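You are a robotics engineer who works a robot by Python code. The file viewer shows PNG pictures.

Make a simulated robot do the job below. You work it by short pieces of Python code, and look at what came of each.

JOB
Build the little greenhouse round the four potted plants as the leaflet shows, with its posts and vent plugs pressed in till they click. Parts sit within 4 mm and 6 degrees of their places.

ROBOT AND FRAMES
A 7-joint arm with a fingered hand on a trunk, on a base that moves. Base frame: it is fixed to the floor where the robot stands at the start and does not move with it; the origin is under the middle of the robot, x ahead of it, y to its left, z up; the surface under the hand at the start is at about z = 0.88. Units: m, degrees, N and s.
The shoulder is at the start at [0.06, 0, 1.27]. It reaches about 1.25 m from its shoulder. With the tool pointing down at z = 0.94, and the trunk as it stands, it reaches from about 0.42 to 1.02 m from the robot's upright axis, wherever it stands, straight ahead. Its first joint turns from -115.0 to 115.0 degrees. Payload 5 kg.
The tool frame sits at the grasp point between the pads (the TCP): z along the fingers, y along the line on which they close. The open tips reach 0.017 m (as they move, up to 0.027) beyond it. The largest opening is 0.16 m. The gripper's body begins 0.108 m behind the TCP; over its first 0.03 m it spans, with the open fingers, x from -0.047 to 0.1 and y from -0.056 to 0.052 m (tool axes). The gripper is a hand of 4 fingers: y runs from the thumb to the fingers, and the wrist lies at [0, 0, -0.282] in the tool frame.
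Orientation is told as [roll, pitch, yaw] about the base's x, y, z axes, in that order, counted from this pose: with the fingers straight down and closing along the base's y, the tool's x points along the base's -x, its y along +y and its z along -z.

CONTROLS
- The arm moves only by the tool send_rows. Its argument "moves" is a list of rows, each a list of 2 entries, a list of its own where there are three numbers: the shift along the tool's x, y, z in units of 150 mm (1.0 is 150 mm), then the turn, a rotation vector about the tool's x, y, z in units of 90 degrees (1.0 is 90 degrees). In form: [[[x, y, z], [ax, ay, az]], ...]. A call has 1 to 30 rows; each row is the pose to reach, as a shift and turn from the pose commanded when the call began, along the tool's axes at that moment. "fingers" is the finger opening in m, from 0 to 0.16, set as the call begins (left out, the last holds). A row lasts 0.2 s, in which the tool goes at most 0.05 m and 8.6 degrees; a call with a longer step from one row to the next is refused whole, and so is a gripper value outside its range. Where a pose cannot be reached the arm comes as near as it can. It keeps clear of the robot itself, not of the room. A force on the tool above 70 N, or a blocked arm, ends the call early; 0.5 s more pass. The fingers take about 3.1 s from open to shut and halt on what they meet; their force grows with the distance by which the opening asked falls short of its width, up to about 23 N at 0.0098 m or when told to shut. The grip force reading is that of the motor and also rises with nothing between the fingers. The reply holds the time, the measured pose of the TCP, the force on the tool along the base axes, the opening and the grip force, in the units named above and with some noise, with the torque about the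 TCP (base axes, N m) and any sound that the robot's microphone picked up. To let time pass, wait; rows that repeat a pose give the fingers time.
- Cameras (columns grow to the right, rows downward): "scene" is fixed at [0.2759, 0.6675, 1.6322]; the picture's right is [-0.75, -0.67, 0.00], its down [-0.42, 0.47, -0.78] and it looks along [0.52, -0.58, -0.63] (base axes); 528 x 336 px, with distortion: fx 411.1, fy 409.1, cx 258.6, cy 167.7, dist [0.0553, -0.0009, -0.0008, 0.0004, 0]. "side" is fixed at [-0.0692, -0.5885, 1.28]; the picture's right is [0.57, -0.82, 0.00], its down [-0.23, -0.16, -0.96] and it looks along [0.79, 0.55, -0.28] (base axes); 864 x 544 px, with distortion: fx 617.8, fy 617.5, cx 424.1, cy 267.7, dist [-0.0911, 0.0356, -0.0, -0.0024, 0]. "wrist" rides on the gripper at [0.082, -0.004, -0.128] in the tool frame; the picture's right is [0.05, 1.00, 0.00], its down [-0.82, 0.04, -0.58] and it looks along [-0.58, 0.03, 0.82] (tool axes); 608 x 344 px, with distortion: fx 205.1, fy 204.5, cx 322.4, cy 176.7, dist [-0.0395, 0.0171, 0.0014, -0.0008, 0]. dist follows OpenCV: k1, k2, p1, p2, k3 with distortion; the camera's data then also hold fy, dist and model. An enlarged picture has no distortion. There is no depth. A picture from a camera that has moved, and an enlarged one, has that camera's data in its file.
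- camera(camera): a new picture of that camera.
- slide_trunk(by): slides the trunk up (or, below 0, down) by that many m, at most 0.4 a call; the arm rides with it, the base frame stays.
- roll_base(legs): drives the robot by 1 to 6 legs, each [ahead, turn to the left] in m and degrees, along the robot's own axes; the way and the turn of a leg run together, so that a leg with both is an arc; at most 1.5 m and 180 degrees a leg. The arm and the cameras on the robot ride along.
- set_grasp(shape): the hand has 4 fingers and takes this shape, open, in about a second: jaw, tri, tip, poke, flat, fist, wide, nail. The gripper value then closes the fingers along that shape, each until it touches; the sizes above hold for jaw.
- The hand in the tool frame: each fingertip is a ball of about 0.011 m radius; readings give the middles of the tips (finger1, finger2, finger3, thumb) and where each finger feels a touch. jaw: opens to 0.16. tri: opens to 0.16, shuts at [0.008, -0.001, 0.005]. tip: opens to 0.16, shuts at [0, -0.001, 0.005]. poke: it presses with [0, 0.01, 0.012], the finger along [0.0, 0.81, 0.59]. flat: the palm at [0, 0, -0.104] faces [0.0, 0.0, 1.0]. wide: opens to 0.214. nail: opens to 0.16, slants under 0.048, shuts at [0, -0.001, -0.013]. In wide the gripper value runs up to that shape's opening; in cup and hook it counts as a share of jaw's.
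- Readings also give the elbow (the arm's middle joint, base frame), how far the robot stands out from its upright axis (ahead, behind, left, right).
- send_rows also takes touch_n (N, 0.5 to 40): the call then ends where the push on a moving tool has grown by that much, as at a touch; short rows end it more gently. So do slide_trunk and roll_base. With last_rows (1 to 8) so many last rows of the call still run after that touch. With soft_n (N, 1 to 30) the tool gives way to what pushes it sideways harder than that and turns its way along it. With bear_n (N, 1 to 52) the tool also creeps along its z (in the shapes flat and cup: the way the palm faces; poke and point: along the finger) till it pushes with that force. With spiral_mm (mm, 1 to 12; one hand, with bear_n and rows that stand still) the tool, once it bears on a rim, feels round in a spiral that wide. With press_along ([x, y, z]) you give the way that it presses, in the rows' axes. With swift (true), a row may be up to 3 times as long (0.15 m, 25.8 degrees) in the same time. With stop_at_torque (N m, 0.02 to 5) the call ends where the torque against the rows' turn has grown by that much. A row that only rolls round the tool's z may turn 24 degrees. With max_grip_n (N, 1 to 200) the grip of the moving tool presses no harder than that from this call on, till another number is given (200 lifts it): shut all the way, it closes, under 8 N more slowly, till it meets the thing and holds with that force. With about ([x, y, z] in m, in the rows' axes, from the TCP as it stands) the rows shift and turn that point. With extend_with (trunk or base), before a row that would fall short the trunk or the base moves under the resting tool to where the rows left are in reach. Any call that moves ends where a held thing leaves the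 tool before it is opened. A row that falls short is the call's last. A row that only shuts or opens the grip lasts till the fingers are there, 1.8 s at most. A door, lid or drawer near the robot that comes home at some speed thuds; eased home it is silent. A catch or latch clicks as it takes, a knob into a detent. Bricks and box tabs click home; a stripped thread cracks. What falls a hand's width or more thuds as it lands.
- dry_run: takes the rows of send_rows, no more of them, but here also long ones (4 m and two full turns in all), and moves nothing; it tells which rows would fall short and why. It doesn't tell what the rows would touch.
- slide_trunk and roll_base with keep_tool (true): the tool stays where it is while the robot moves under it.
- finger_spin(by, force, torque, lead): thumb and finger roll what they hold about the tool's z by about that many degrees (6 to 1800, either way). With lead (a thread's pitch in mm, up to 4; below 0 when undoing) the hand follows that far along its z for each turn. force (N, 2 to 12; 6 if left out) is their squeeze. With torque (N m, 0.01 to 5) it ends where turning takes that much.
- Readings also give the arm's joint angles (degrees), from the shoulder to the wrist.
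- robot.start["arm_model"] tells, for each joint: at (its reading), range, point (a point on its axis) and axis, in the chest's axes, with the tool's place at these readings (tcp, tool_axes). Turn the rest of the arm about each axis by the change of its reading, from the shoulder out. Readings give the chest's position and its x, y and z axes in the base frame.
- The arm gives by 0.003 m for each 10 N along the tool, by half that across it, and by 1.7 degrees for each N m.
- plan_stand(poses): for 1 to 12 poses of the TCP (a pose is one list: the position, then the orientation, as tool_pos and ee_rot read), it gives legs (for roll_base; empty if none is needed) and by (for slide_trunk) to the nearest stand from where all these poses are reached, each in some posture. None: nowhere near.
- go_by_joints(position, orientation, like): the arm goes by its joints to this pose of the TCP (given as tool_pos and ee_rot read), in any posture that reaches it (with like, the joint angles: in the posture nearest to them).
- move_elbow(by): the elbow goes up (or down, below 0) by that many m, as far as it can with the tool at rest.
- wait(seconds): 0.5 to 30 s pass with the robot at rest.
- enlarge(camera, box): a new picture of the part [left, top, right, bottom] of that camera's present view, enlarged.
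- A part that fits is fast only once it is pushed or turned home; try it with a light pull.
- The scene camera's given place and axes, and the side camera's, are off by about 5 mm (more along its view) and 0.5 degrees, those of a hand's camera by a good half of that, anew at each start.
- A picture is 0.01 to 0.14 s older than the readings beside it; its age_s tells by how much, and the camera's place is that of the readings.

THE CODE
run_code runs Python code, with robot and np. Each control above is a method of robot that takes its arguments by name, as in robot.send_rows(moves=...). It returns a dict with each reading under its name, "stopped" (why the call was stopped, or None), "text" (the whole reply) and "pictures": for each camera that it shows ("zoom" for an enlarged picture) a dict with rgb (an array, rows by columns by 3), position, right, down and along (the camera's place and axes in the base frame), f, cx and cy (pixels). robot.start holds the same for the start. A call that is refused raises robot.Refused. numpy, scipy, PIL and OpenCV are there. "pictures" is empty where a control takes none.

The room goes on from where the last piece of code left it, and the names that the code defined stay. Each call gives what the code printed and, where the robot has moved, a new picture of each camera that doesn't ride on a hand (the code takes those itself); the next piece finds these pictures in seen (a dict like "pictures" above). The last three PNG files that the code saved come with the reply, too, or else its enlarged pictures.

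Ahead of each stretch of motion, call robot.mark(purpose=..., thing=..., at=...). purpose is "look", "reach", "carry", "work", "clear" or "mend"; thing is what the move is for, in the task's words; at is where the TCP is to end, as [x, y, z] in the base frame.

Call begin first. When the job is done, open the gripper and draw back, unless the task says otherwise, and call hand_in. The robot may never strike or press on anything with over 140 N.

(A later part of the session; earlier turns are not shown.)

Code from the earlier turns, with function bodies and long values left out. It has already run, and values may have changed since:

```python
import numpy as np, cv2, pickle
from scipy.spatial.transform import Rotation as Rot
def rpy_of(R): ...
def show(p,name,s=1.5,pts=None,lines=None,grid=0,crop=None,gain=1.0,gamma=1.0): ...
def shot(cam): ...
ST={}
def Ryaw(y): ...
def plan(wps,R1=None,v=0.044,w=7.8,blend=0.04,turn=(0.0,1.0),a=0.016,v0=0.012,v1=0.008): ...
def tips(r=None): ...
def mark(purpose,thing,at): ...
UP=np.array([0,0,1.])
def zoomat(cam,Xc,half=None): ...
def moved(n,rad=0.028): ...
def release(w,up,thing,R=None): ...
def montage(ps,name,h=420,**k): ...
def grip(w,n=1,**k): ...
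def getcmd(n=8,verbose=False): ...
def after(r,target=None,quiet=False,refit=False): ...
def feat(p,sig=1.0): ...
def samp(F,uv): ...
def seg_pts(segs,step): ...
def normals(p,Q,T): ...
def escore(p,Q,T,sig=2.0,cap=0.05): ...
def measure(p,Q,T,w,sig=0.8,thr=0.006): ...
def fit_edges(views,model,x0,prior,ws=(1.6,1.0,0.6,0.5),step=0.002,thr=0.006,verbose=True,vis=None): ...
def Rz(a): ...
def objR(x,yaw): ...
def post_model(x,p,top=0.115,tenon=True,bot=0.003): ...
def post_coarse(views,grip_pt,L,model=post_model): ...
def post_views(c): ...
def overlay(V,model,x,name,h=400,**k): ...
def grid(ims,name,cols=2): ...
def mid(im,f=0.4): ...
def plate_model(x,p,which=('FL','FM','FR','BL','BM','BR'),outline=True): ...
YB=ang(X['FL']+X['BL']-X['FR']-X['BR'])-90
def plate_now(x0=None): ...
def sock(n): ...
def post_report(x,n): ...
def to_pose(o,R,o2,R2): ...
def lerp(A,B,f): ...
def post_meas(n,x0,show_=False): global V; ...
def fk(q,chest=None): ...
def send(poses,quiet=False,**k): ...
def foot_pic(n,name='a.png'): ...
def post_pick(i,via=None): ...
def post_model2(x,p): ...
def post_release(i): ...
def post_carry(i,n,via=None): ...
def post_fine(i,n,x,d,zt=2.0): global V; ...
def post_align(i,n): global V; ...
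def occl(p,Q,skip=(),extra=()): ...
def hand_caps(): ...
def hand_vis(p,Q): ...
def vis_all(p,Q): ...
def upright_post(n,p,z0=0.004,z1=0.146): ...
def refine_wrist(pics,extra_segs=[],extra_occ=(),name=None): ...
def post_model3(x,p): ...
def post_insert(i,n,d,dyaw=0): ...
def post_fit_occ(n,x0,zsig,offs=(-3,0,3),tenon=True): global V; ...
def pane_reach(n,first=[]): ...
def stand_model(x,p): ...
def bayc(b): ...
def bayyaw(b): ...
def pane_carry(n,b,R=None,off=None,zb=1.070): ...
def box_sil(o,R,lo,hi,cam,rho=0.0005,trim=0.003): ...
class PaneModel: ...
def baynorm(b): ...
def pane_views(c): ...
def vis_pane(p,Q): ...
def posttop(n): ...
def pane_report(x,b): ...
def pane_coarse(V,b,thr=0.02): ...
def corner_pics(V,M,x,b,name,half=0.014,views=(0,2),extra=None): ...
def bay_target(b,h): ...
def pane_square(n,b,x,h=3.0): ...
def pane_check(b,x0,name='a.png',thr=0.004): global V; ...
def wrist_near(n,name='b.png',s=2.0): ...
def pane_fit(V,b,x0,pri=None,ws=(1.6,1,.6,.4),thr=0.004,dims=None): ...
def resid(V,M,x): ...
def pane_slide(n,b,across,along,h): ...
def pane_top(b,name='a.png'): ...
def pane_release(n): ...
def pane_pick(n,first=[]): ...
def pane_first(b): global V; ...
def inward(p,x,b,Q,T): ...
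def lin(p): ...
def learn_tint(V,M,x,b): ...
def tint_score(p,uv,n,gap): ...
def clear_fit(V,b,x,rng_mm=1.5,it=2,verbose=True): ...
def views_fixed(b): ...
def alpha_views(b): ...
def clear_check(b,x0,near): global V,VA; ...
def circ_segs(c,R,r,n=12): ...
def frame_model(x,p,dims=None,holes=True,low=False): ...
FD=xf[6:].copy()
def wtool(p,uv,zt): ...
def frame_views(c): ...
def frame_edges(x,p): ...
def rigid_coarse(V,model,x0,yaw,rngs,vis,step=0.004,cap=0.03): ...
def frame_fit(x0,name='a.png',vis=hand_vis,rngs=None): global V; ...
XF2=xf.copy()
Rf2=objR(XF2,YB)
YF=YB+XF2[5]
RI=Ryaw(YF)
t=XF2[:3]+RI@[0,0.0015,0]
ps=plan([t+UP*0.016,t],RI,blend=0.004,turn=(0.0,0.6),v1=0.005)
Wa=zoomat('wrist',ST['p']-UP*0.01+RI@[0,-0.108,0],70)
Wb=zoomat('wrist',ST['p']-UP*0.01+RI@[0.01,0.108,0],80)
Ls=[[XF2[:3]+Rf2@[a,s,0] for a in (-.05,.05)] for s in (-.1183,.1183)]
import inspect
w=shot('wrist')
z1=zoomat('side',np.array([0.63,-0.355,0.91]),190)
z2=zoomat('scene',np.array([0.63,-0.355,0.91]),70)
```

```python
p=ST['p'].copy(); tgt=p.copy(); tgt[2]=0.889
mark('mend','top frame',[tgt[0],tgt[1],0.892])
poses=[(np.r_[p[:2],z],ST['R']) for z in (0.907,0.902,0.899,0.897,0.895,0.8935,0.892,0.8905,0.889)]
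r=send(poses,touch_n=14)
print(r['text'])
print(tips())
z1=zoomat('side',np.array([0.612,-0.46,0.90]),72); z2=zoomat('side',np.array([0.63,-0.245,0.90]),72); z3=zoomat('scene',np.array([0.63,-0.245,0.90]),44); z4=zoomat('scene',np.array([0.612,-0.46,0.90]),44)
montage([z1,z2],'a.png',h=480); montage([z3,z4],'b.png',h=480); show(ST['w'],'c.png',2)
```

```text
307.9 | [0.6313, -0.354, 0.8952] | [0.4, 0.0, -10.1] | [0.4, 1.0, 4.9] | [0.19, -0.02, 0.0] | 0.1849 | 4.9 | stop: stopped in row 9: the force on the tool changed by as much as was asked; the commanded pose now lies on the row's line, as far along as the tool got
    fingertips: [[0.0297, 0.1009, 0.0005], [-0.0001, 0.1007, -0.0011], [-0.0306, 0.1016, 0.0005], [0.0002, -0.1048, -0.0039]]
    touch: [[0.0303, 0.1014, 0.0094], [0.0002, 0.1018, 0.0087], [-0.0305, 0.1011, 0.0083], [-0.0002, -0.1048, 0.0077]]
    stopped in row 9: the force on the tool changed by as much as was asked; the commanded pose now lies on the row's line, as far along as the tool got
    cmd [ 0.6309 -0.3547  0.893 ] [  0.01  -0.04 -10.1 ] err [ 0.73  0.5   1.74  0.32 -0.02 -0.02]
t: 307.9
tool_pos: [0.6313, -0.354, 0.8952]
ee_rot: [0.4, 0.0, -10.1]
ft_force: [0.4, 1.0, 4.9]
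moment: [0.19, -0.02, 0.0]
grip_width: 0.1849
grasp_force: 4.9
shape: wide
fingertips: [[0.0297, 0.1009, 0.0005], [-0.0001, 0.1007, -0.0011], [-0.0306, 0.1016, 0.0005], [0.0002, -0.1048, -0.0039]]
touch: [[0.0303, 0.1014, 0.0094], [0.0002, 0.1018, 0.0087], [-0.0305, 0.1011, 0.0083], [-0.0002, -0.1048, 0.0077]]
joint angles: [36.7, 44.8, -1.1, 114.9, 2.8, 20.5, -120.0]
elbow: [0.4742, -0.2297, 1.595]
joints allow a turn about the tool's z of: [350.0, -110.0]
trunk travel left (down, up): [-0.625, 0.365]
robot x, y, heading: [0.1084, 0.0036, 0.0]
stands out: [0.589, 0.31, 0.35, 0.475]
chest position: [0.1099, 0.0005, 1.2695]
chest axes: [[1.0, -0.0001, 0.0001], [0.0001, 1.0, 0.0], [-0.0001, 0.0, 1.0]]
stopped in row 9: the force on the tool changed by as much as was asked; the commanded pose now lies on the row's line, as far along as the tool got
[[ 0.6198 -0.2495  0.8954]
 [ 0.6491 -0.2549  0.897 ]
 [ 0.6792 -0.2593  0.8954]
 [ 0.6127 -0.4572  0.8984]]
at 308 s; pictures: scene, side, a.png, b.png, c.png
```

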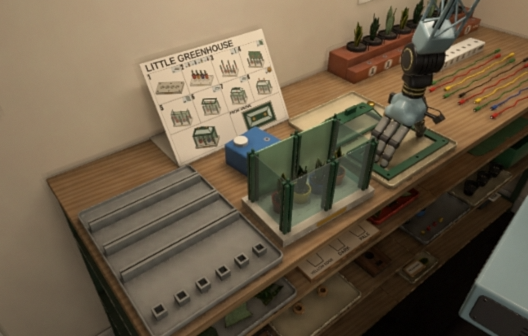

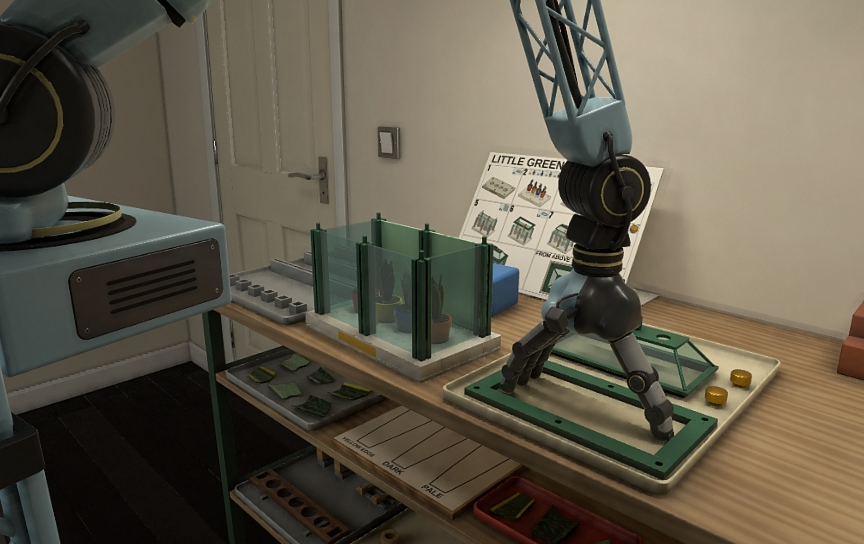

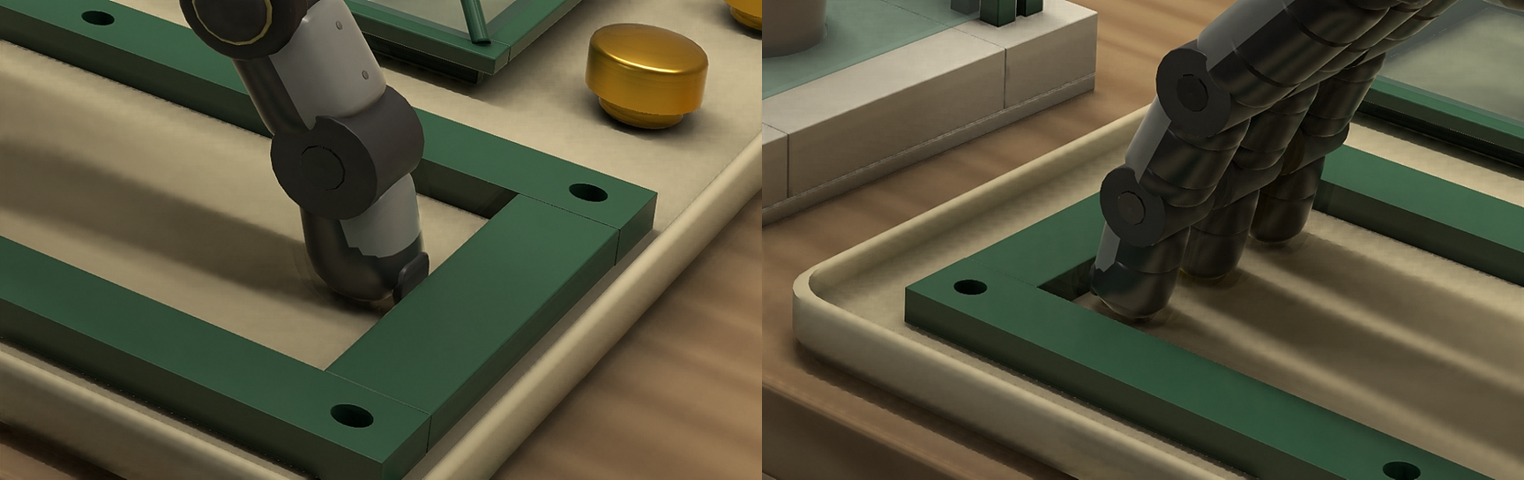

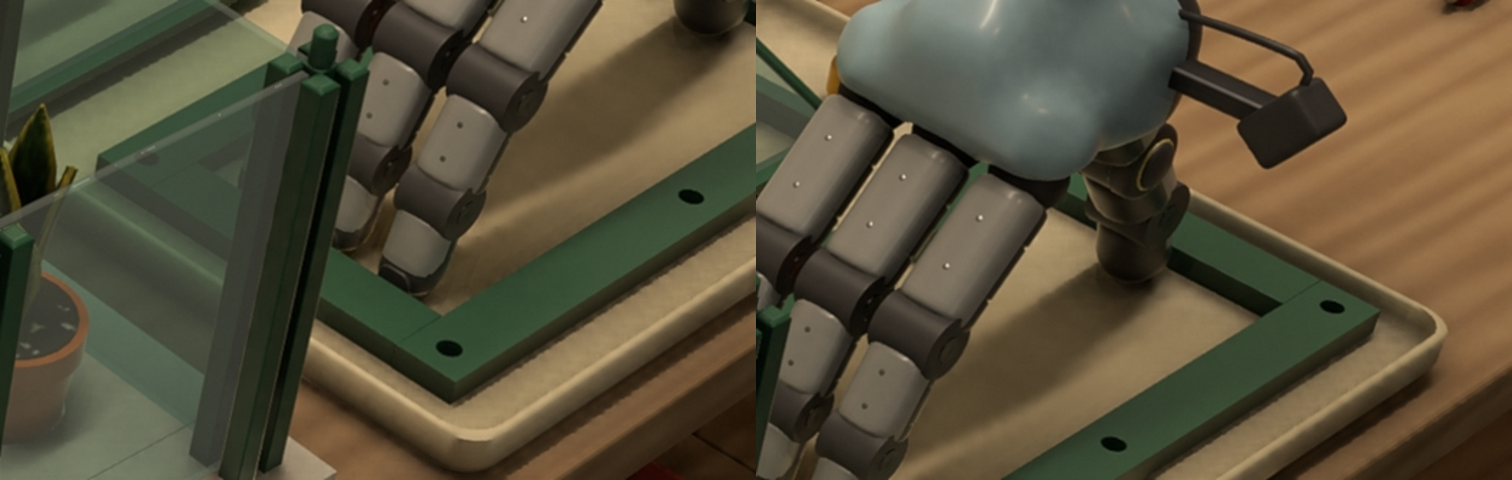

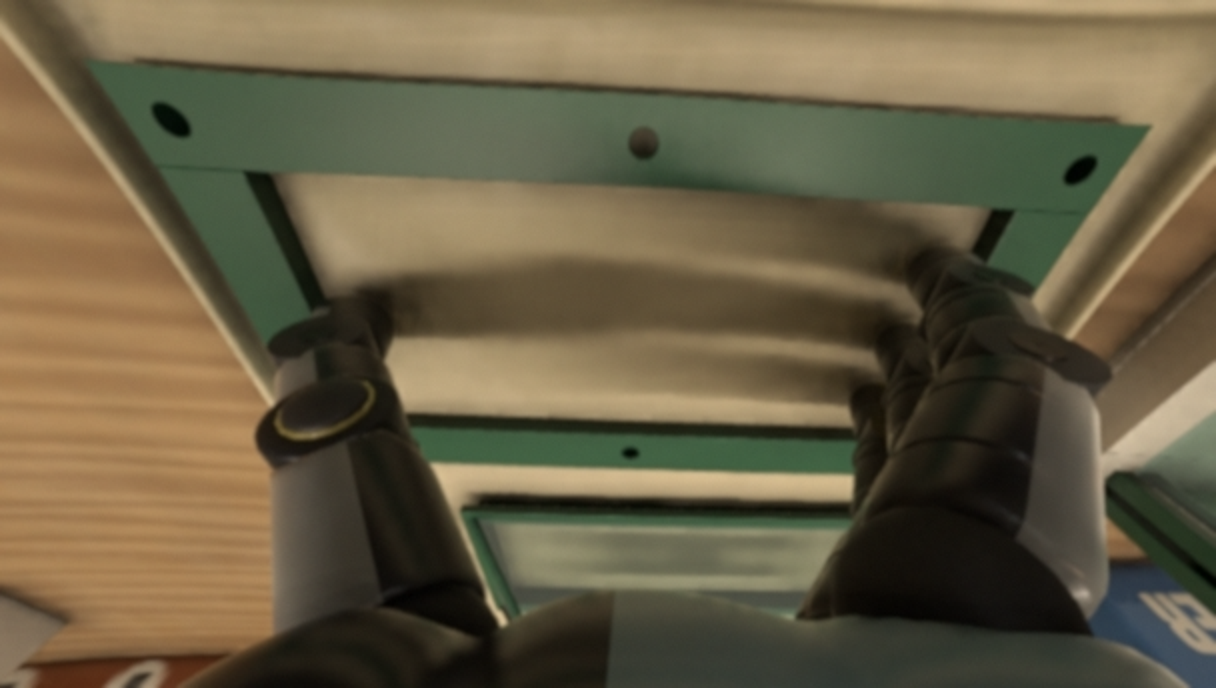

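```python
p=np.array([0.6308,-0.3547,0.893]); 
mark('mend','top frame',[p[0],p[1],0.890])
poses=[(np.r_[p[:2],z],RI) for z in (0.892,0.891,0.890,0.8895,0.8895)]
r=send(poses,fingers=0.199)
print(r['text'])
print(tips())
z1=zoomat('side',np.array([0.612,-0.46,0.90]),72); z2=zoomat('side',np.array([0.63,-0.245,0.90]),72); z3=zoomat('scene',np.array([0.63,-0.245,0.90]),44); z4=zoomat('scene',np.array([0.612,-0.46,0.90]),44)
montage([z1,z2],'a.png',h=480); montage([z3,z4],'b.png',h=480); show(ST['w'],'c.png',2)
```

```text
309.4 | [0.6306, -0.3559, 0.8906] | [-0.4, -0.1, -10.1] | [-0.3, -1.4, 5.7] | [-0.15, 0.07, -0.04] | 0.1993 | 0.1 | stop: None
    fingertips: [[0.0296, 0.1067, -0.0049], [-0.0002, 0.1067, -0.005], [-0.0303, 0.1065, -0.0045], [-0.0002, -0.1067, -0.0054]]
    touch: [[0.0305, 0.1167, -0.0054], [-0.0001, 0.1172, -0.0053], [-0.0312, 0.1173, -0.0054], [0.0003, -0.1178, -0.0039]]
    cmd [ 0.6308 -0.3547  0.8895] [  0.     0.   -10.09] err [ 0.36 -1.22  1.51 -0.32 -0.04 -0.01]
t: 309.4
tool_pos: [0.6306, -0.3559, 0.8906]
ee_rot: [-0.4, -0.1, -10.1]
ft_force: [-0.3, -1.4, 5.7]
moment: [-0.15, 0.07, -0.04]
grip_width: 0.1993
grasp_force: 0.1
shape: wide
fingertips: [[0.0296, 0.1067, -0.0049], [-0.0002, 0.1067, -0.005], [-0.0303, 0.1065, -0.0045], [-0.0002, -0.1067, -0.0054]]
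touch: [[0.0305, 0.1167, -0.0054], [-0.0001, 0.1172, -0.0053], [-0.0312, 0.1173, -0.0054], [0.0003, -0.1178, -0.0039]]
joint angles: [36.2, 45.1, -1.6, 115.0, 2.6, 19.7, -119.6]
elbow: [0.4794, -0.2276, 1.589]
joints allow a turn about the tool's z of: [350.0, -110.0]
trunk travel left (down, up): [-0.625, 0.365]
robot x, y, heading: [0.1083, 0.0036, 0.0]
stands out: [0.589, 0.31, 0.35, 0.478]
chest position: [0.1098, 0.0004, 1.2696]
chest axes: [[1.0, -0.0004, 0.0002], [0.0004, 1.0, 0.0], [-0.0002, 0.0, 1.0]]
[[ 0.6202 -0.2456  0.8947]
 [ 0.6495 -0.2509  0.8949]
 [ 0.6791 -0.2563  0.8944]
 [ 0.6121 -0.4609  0.8967]]
at 309 s; pictures: scene, side, a.png, b.png, c.png
```

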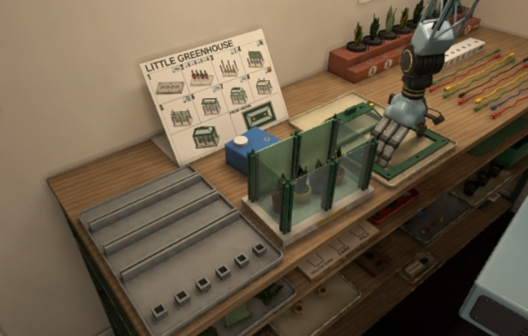

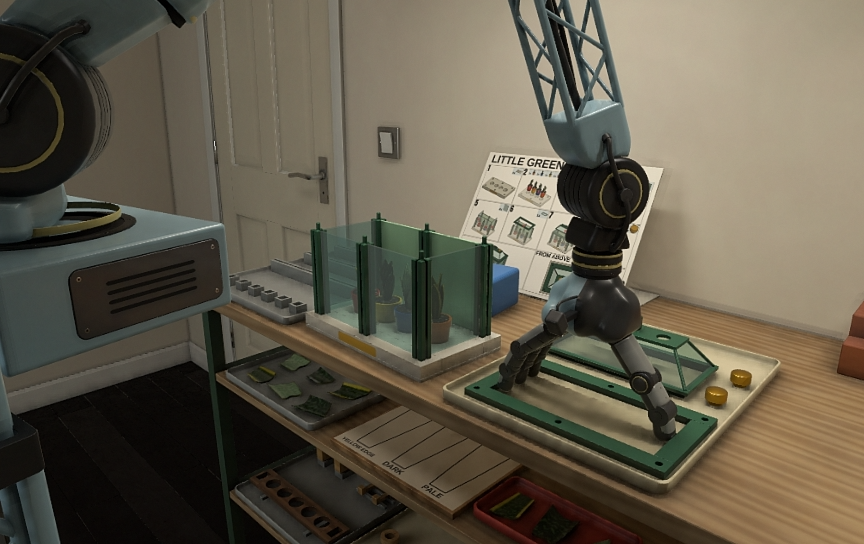

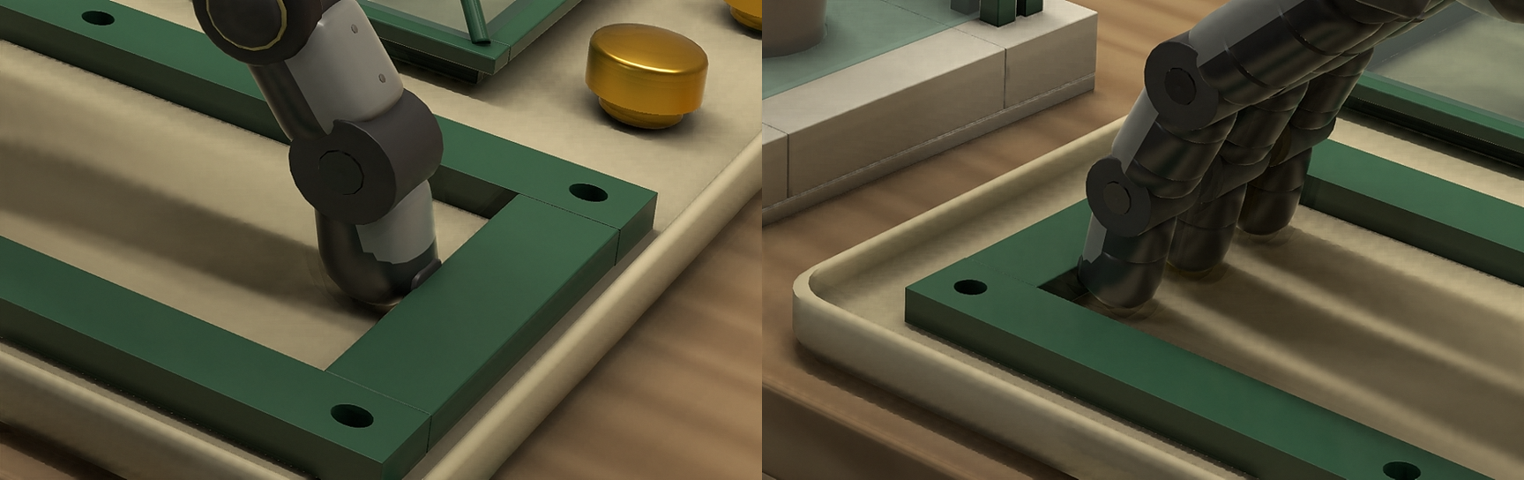

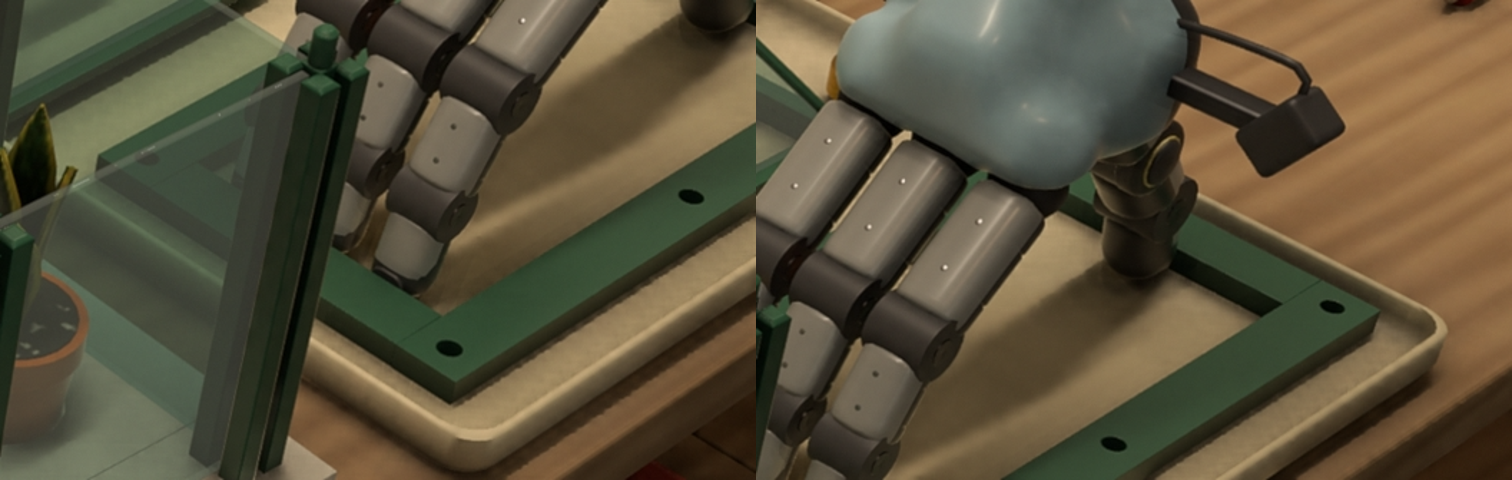

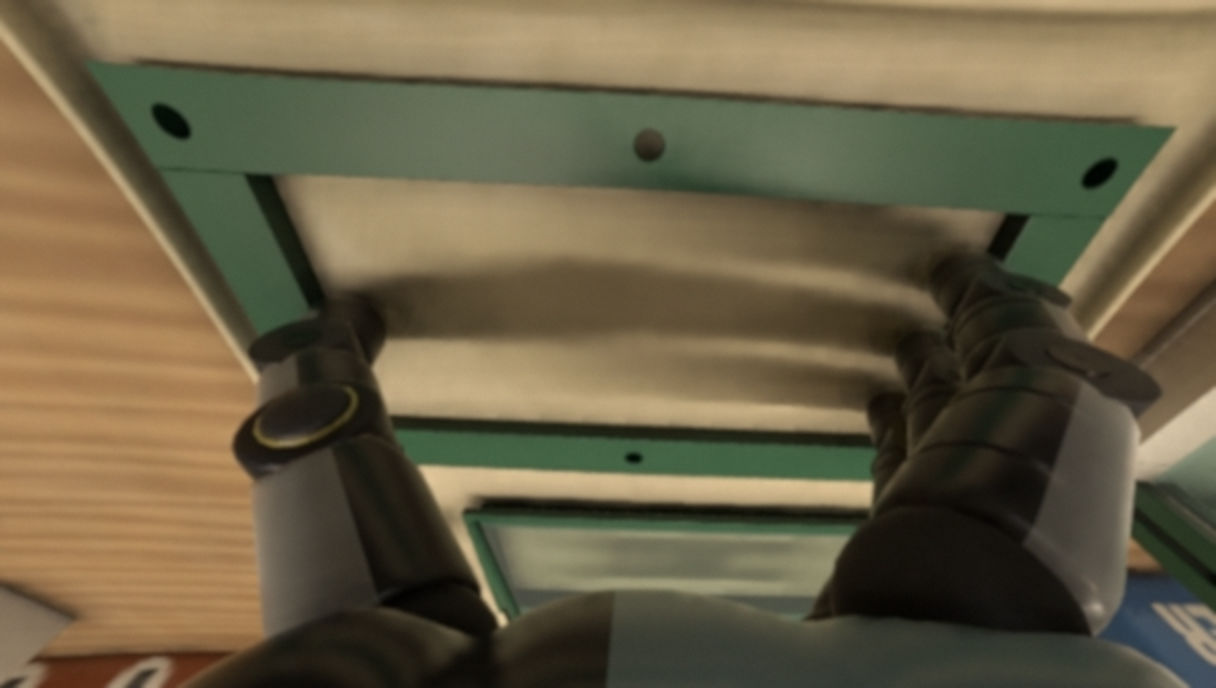

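```python
p0,R0=ST['p'].copy(),ST['R'].copy()
cT=np.array([0,-0.1067,-0.0054]); pT=p0+R0@cT
ax=-R0[:,0]; ey=R0[:,1]
poses=[]
for th in (1.2,3.2,5.7,8.2,10.5,12.2,13.2):
    Q=Rot.from_rotvec(ax*th,degrees=True).as_matrix(); R=Q@R0
    c=pT-ey*0.0025*th/13.2-UP*0.0055*min(1,th/5.7)
    poses.append((c-R@cT,R))
print([ (q[0].round(4),rpy_of(q[1]).round(1)) for q in poses[-1:]])
mark('mend','top frame',poses[-1][0])
r=send(poses)
print(r['text'][:520])
print(tips())
z1=zoomat('side',np.array([0.612,-0.46,0.90]),72); z2=zoomat('side',np.array([0.63,-0.255,0.945]),72); z3=zoomat('scene',np.array([0.63,-0.255,0.945]),44); z4=zoomat('scene',np.array([0.612,-0.46,0.90]),44)
montage([z1,z2],'a.png',h=480); montage([z3,z4],'b.png',h=480); show(ST['w'],'c.png',2)
```

```text
[(array([ 0.6301, -0.3587,  0.9085]), array([13. , -2.3, -0.3]))]
311.4 | [0.6309, -0.3611, 0.9153] | [9.0, -0.2, -10.3] | [-1.7, 0.9, 14.6] | [-2.25, 0.47, -0.28] | 0.1984 | 0.0 | stop: None
    fingertips: [[0.0298, 0.1092, -0.0055], [-0.0002, 0.1094, -0.0055], [-0.0303, 0.1088, -0.006], [0.0001, -0.1049, -0.0039]]
    touch: [[0.0302, 0.1192, -0.0063], [-0.0001, 0.1192, -0.0065], [-0.0301, 0.1186, -0.0039], [0.0004, -0.1172, -0.0027]]
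    cmd [ 0.6301 -0.3587  0.9085] [13.   -2.29 -0.26] err [ 1.09 -2.83  6.66 -3.94  1.41 -5.16]
t: 311.4
tool_pos: [0.6309, -0.3611, 0.9153]
ee_rot: [9.0, -0.2, -10.3]
ft_force: [-1.7, 0.9, 14.6]
moment: [-2.25, 0.47, -0.28]
grip_width: 0.1984
grasp_force: 0.0
shape: wide
fingertips: [[0.0298, 0.1092, -0.0055], [-0.0002, 0.1094, -0.0055], [-0.0303, 0.1088, -0.006], [0.0001, -0.1049, -0.0039]]
touch: [[0.0302, 0.1192, -0.0063], [-0.0001, 0.1192, -0.0065], [-0.0301, 0.1186, -0.0039], [0.0004, -0.1172, -0.0027]]
joint angles: [48.0, 44.7, 7.6, 111.6, 5.2, 28.7, -126.7]
elbow: [0.4292, -0.2798, 1.5958]
joints all
[[ 0.6405 -0.2506  0.9383]
 [ 0.6687 -0.2608  0.9376]
 [ 0.6967 -0.2718  0.9373]
 [ 0.5944 -0.4587  0.9029]]
at 311 s; pictures: scene, side, a.png, b.png, c.png
```

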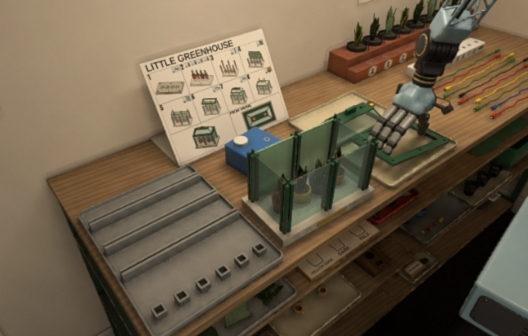

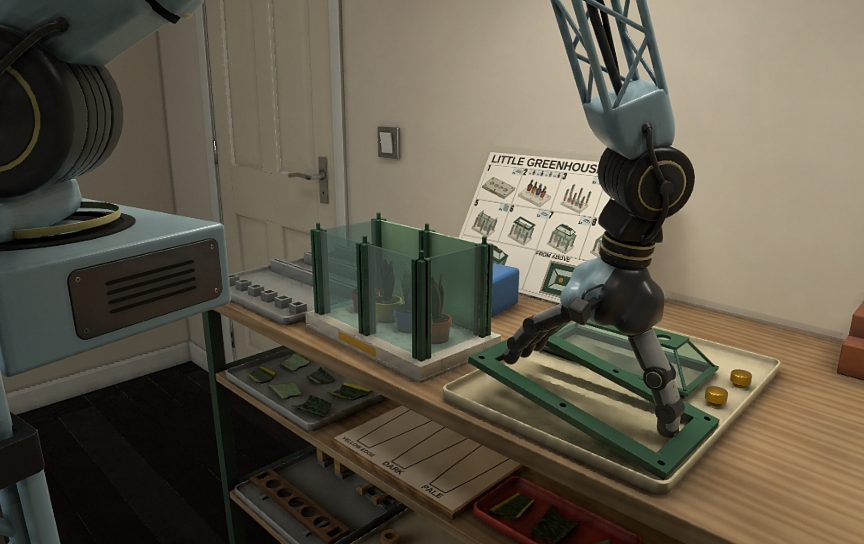

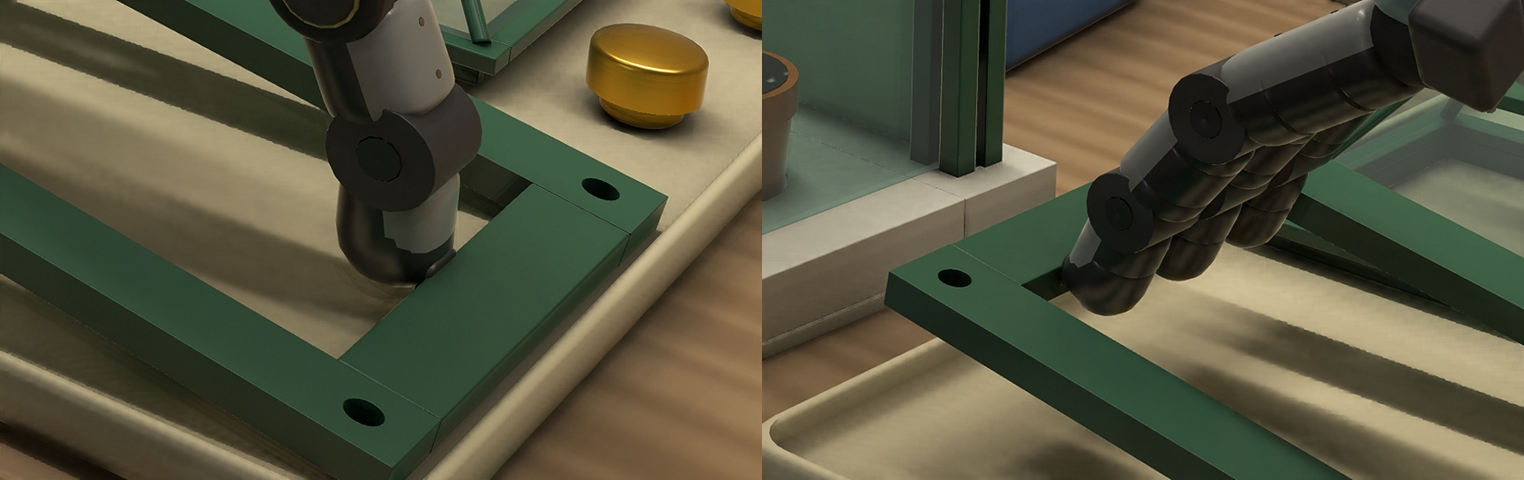

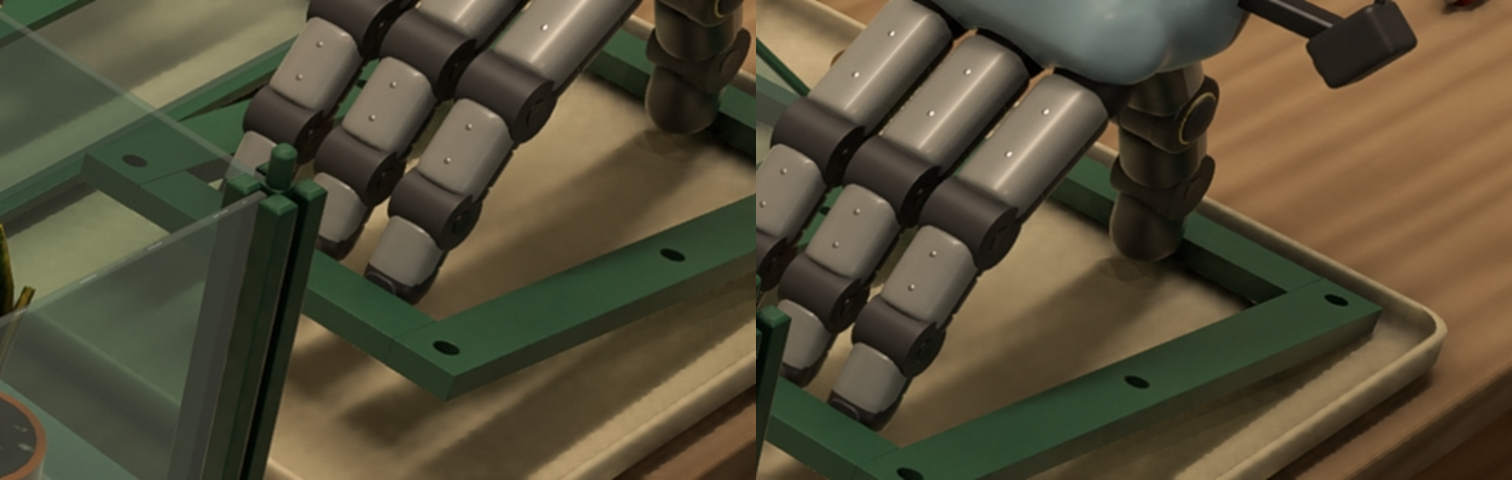

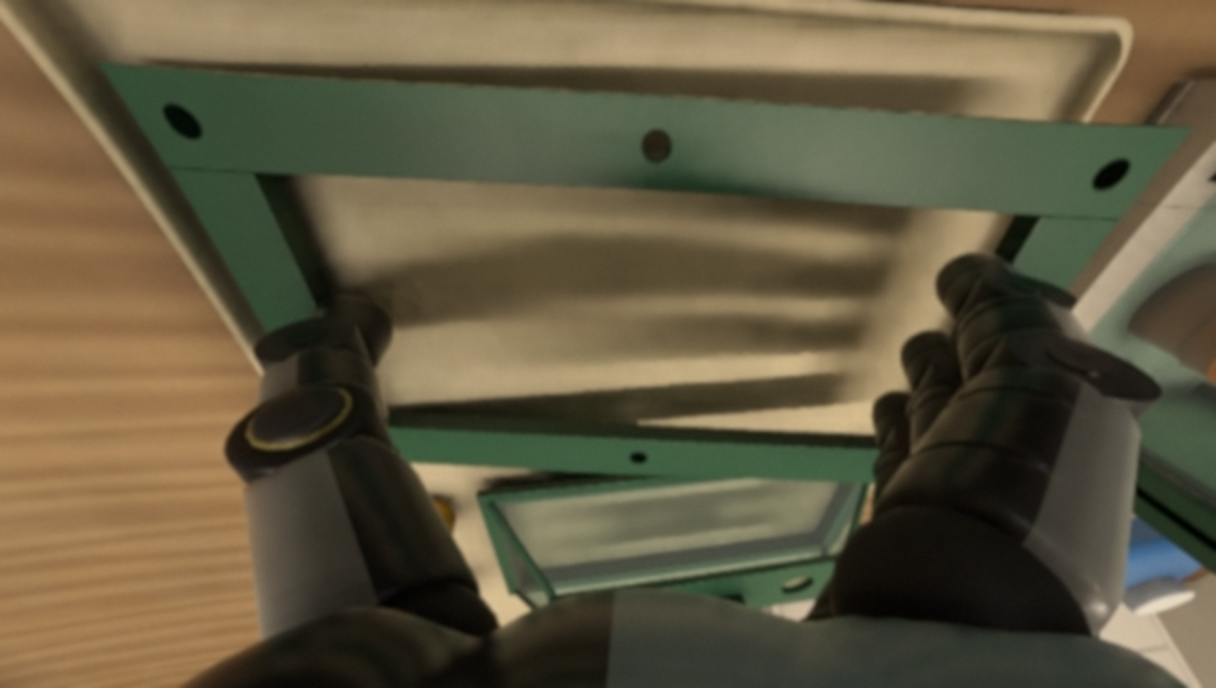

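```python
R0=np.diag([-1.,1,-1])
import types
used=set()
for k,v in list(globals().items()):
    if isinstance(v,types.FunctionType) and v.__globals__ is globals():
        def names(co):
            s=set(co.co_names)
            for c_ in co.co_consts:
                if isinstance(c_,types.CodeType): s|=names(c_)
            return s
        used|=names(v.__code__)
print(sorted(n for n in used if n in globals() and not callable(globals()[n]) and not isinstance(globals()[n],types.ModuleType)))
print(rpy_of(ST['R']))
r=ST['r']; after(r,(ST['p'],ST['R']))
x0=np.array([0.6300,-0.3605,0.9175,0,0,2.5])
print(objR(np.array([0,0,0,9,0,2.5]),YB).round(3))
```

```text
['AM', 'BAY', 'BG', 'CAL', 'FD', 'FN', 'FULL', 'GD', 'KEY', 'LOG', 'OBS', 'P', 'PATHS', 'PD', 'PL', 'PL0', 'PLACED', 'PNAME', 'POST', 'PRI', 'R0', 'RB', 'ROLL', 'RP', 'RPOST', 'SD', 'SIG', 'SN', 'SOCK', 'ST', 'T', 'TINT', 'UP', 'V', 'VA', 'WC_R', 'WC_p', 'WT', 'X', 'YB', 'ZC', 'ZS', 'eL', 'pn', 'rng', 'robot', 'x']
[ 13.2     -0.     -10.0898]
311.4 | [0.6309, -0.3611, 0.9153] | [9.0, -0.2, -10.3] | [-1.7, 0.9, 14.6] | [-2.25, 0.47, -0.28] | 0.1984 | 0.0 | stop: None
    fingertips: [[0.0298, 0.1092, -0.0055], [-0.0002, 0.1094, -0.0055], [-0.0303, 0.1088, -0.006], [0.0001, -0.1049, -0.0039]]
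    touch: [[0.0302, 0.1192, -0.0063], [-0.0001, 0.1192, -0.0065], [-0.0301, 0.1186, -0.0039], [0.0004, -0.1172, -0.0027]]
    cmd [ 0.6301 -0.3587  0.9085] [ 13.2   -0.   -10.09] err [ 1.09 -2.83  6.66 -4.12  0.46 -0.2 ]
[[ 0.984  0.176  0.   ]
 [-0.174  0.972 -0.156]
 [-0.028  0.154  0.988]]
at 311 s; pictures: none, as the robot has not moved
```

```python
Rm=ST['m'][1]; 
rv=Rot.from_matrix(Rot.from_rotvec(ax*9.0,degrees=True).as_matrix()).as_rotvec(degrees=True)
x0=np.array([0.6300,-0.3595,0.9168,rv[0],rv[1],2.5])
xf=frame_fit(x0,'a.png')
Rf=objR(xf,YB)
for t_ in tips(): print((Rf.T@(t_-xf[:3]-np.array([0.0005,0,0.001]))*1000).round(1))
print('lowest edge z',(xf[:3]+Rf@np.array([0,-0.1419,-0.010])))
print(Rot.from_matrix(Rf@Rz(-10.09).T).as_rotvec(degrees=True))
```

```text
fit: n [501, 616, 505, 488] med|r| mm 0.069 inl 0.94
    frame [ 0.6306 -0.3605  0.9185] tilt [ 9.7  -1.75] yaw to plate 2.48 in tool [ -0.81   0.64 -10.13]
[-29.8 108.   -0.3]
[  0.2 108.2  -0.2]
[ 30.3 107.5   0.4]
[  -0.3 -106.1    1.4]
lowest edge z [ 0.6061 -0.4964  0.8844]
[ 9.6994 -1.7437 -0.1075]
at 311 s; pictures: a.png
```

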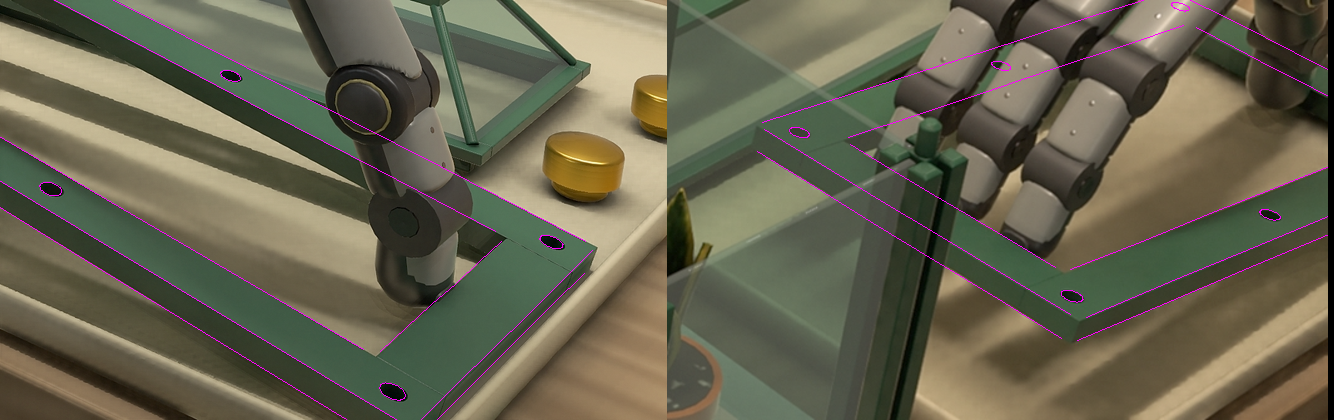

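```python
pa,Ra=ST['p'].copy(),ST['R'].copy()
pb=np.array([0.6310,-0.3545,0.945]); Rb=RI
fs=[0.08,0.24,0.46,0.69,0.88,1.0]
poses=[lerp((pa,Ra),(pb,Rb),f) for f in fs]
mark('carry','top frame',pb)
r=send(poses)
x0=np.array([0.6305,-0.3545,0.9485,0.7,-0.1,2.5])
xf=frame_fit(x0,'a.png')
Rf=objR(xf,YB)
for t_ in tips(): print((Rf.T@(t_-xf[:3]-np.array([0.0005,0,0.001]))*1000).round(1))
show(ST['w'],'c.png',2)
```

```text
313.1 | [0.6307, -0.3542, 0.9462] | [0.0, -0.2, -10.1] | [0.4, 0.4, 0.1] | [-0.01, -0.02, 0.02] | 0.1999 | 0.0 | stop: None
    fingertips: [[0.0297, 0.1098, -0.0075], [-0.0002, 0.1094, -0.0055], [-0.0312, 0.11, -0.0074], [0.0002, -0.1118, -0.0086]]
    cmd [ 0.631  -0.3545  0.945 ] [  0.     0.   -10.09] err [ 0.35  0.41  0.6  -0.05 -0.16  0.01]
    fit: n [358, 418, 229, 165] med|r| mm 0.084 inl 0.95
    frame [ 0.633  -0.3519  0.9458] tilt [0.   1.12] yaw to plate 2.16 in tool [-1.5   2.92 -0.83]
[-33.  106.8   6.5]
[ -3.  106.6   5.2]
[ 27.9 107.4   7.8]
[  -1.9 -114.6    7.5]
at 313 s; pictures: scene, side, a.png, c.png
```

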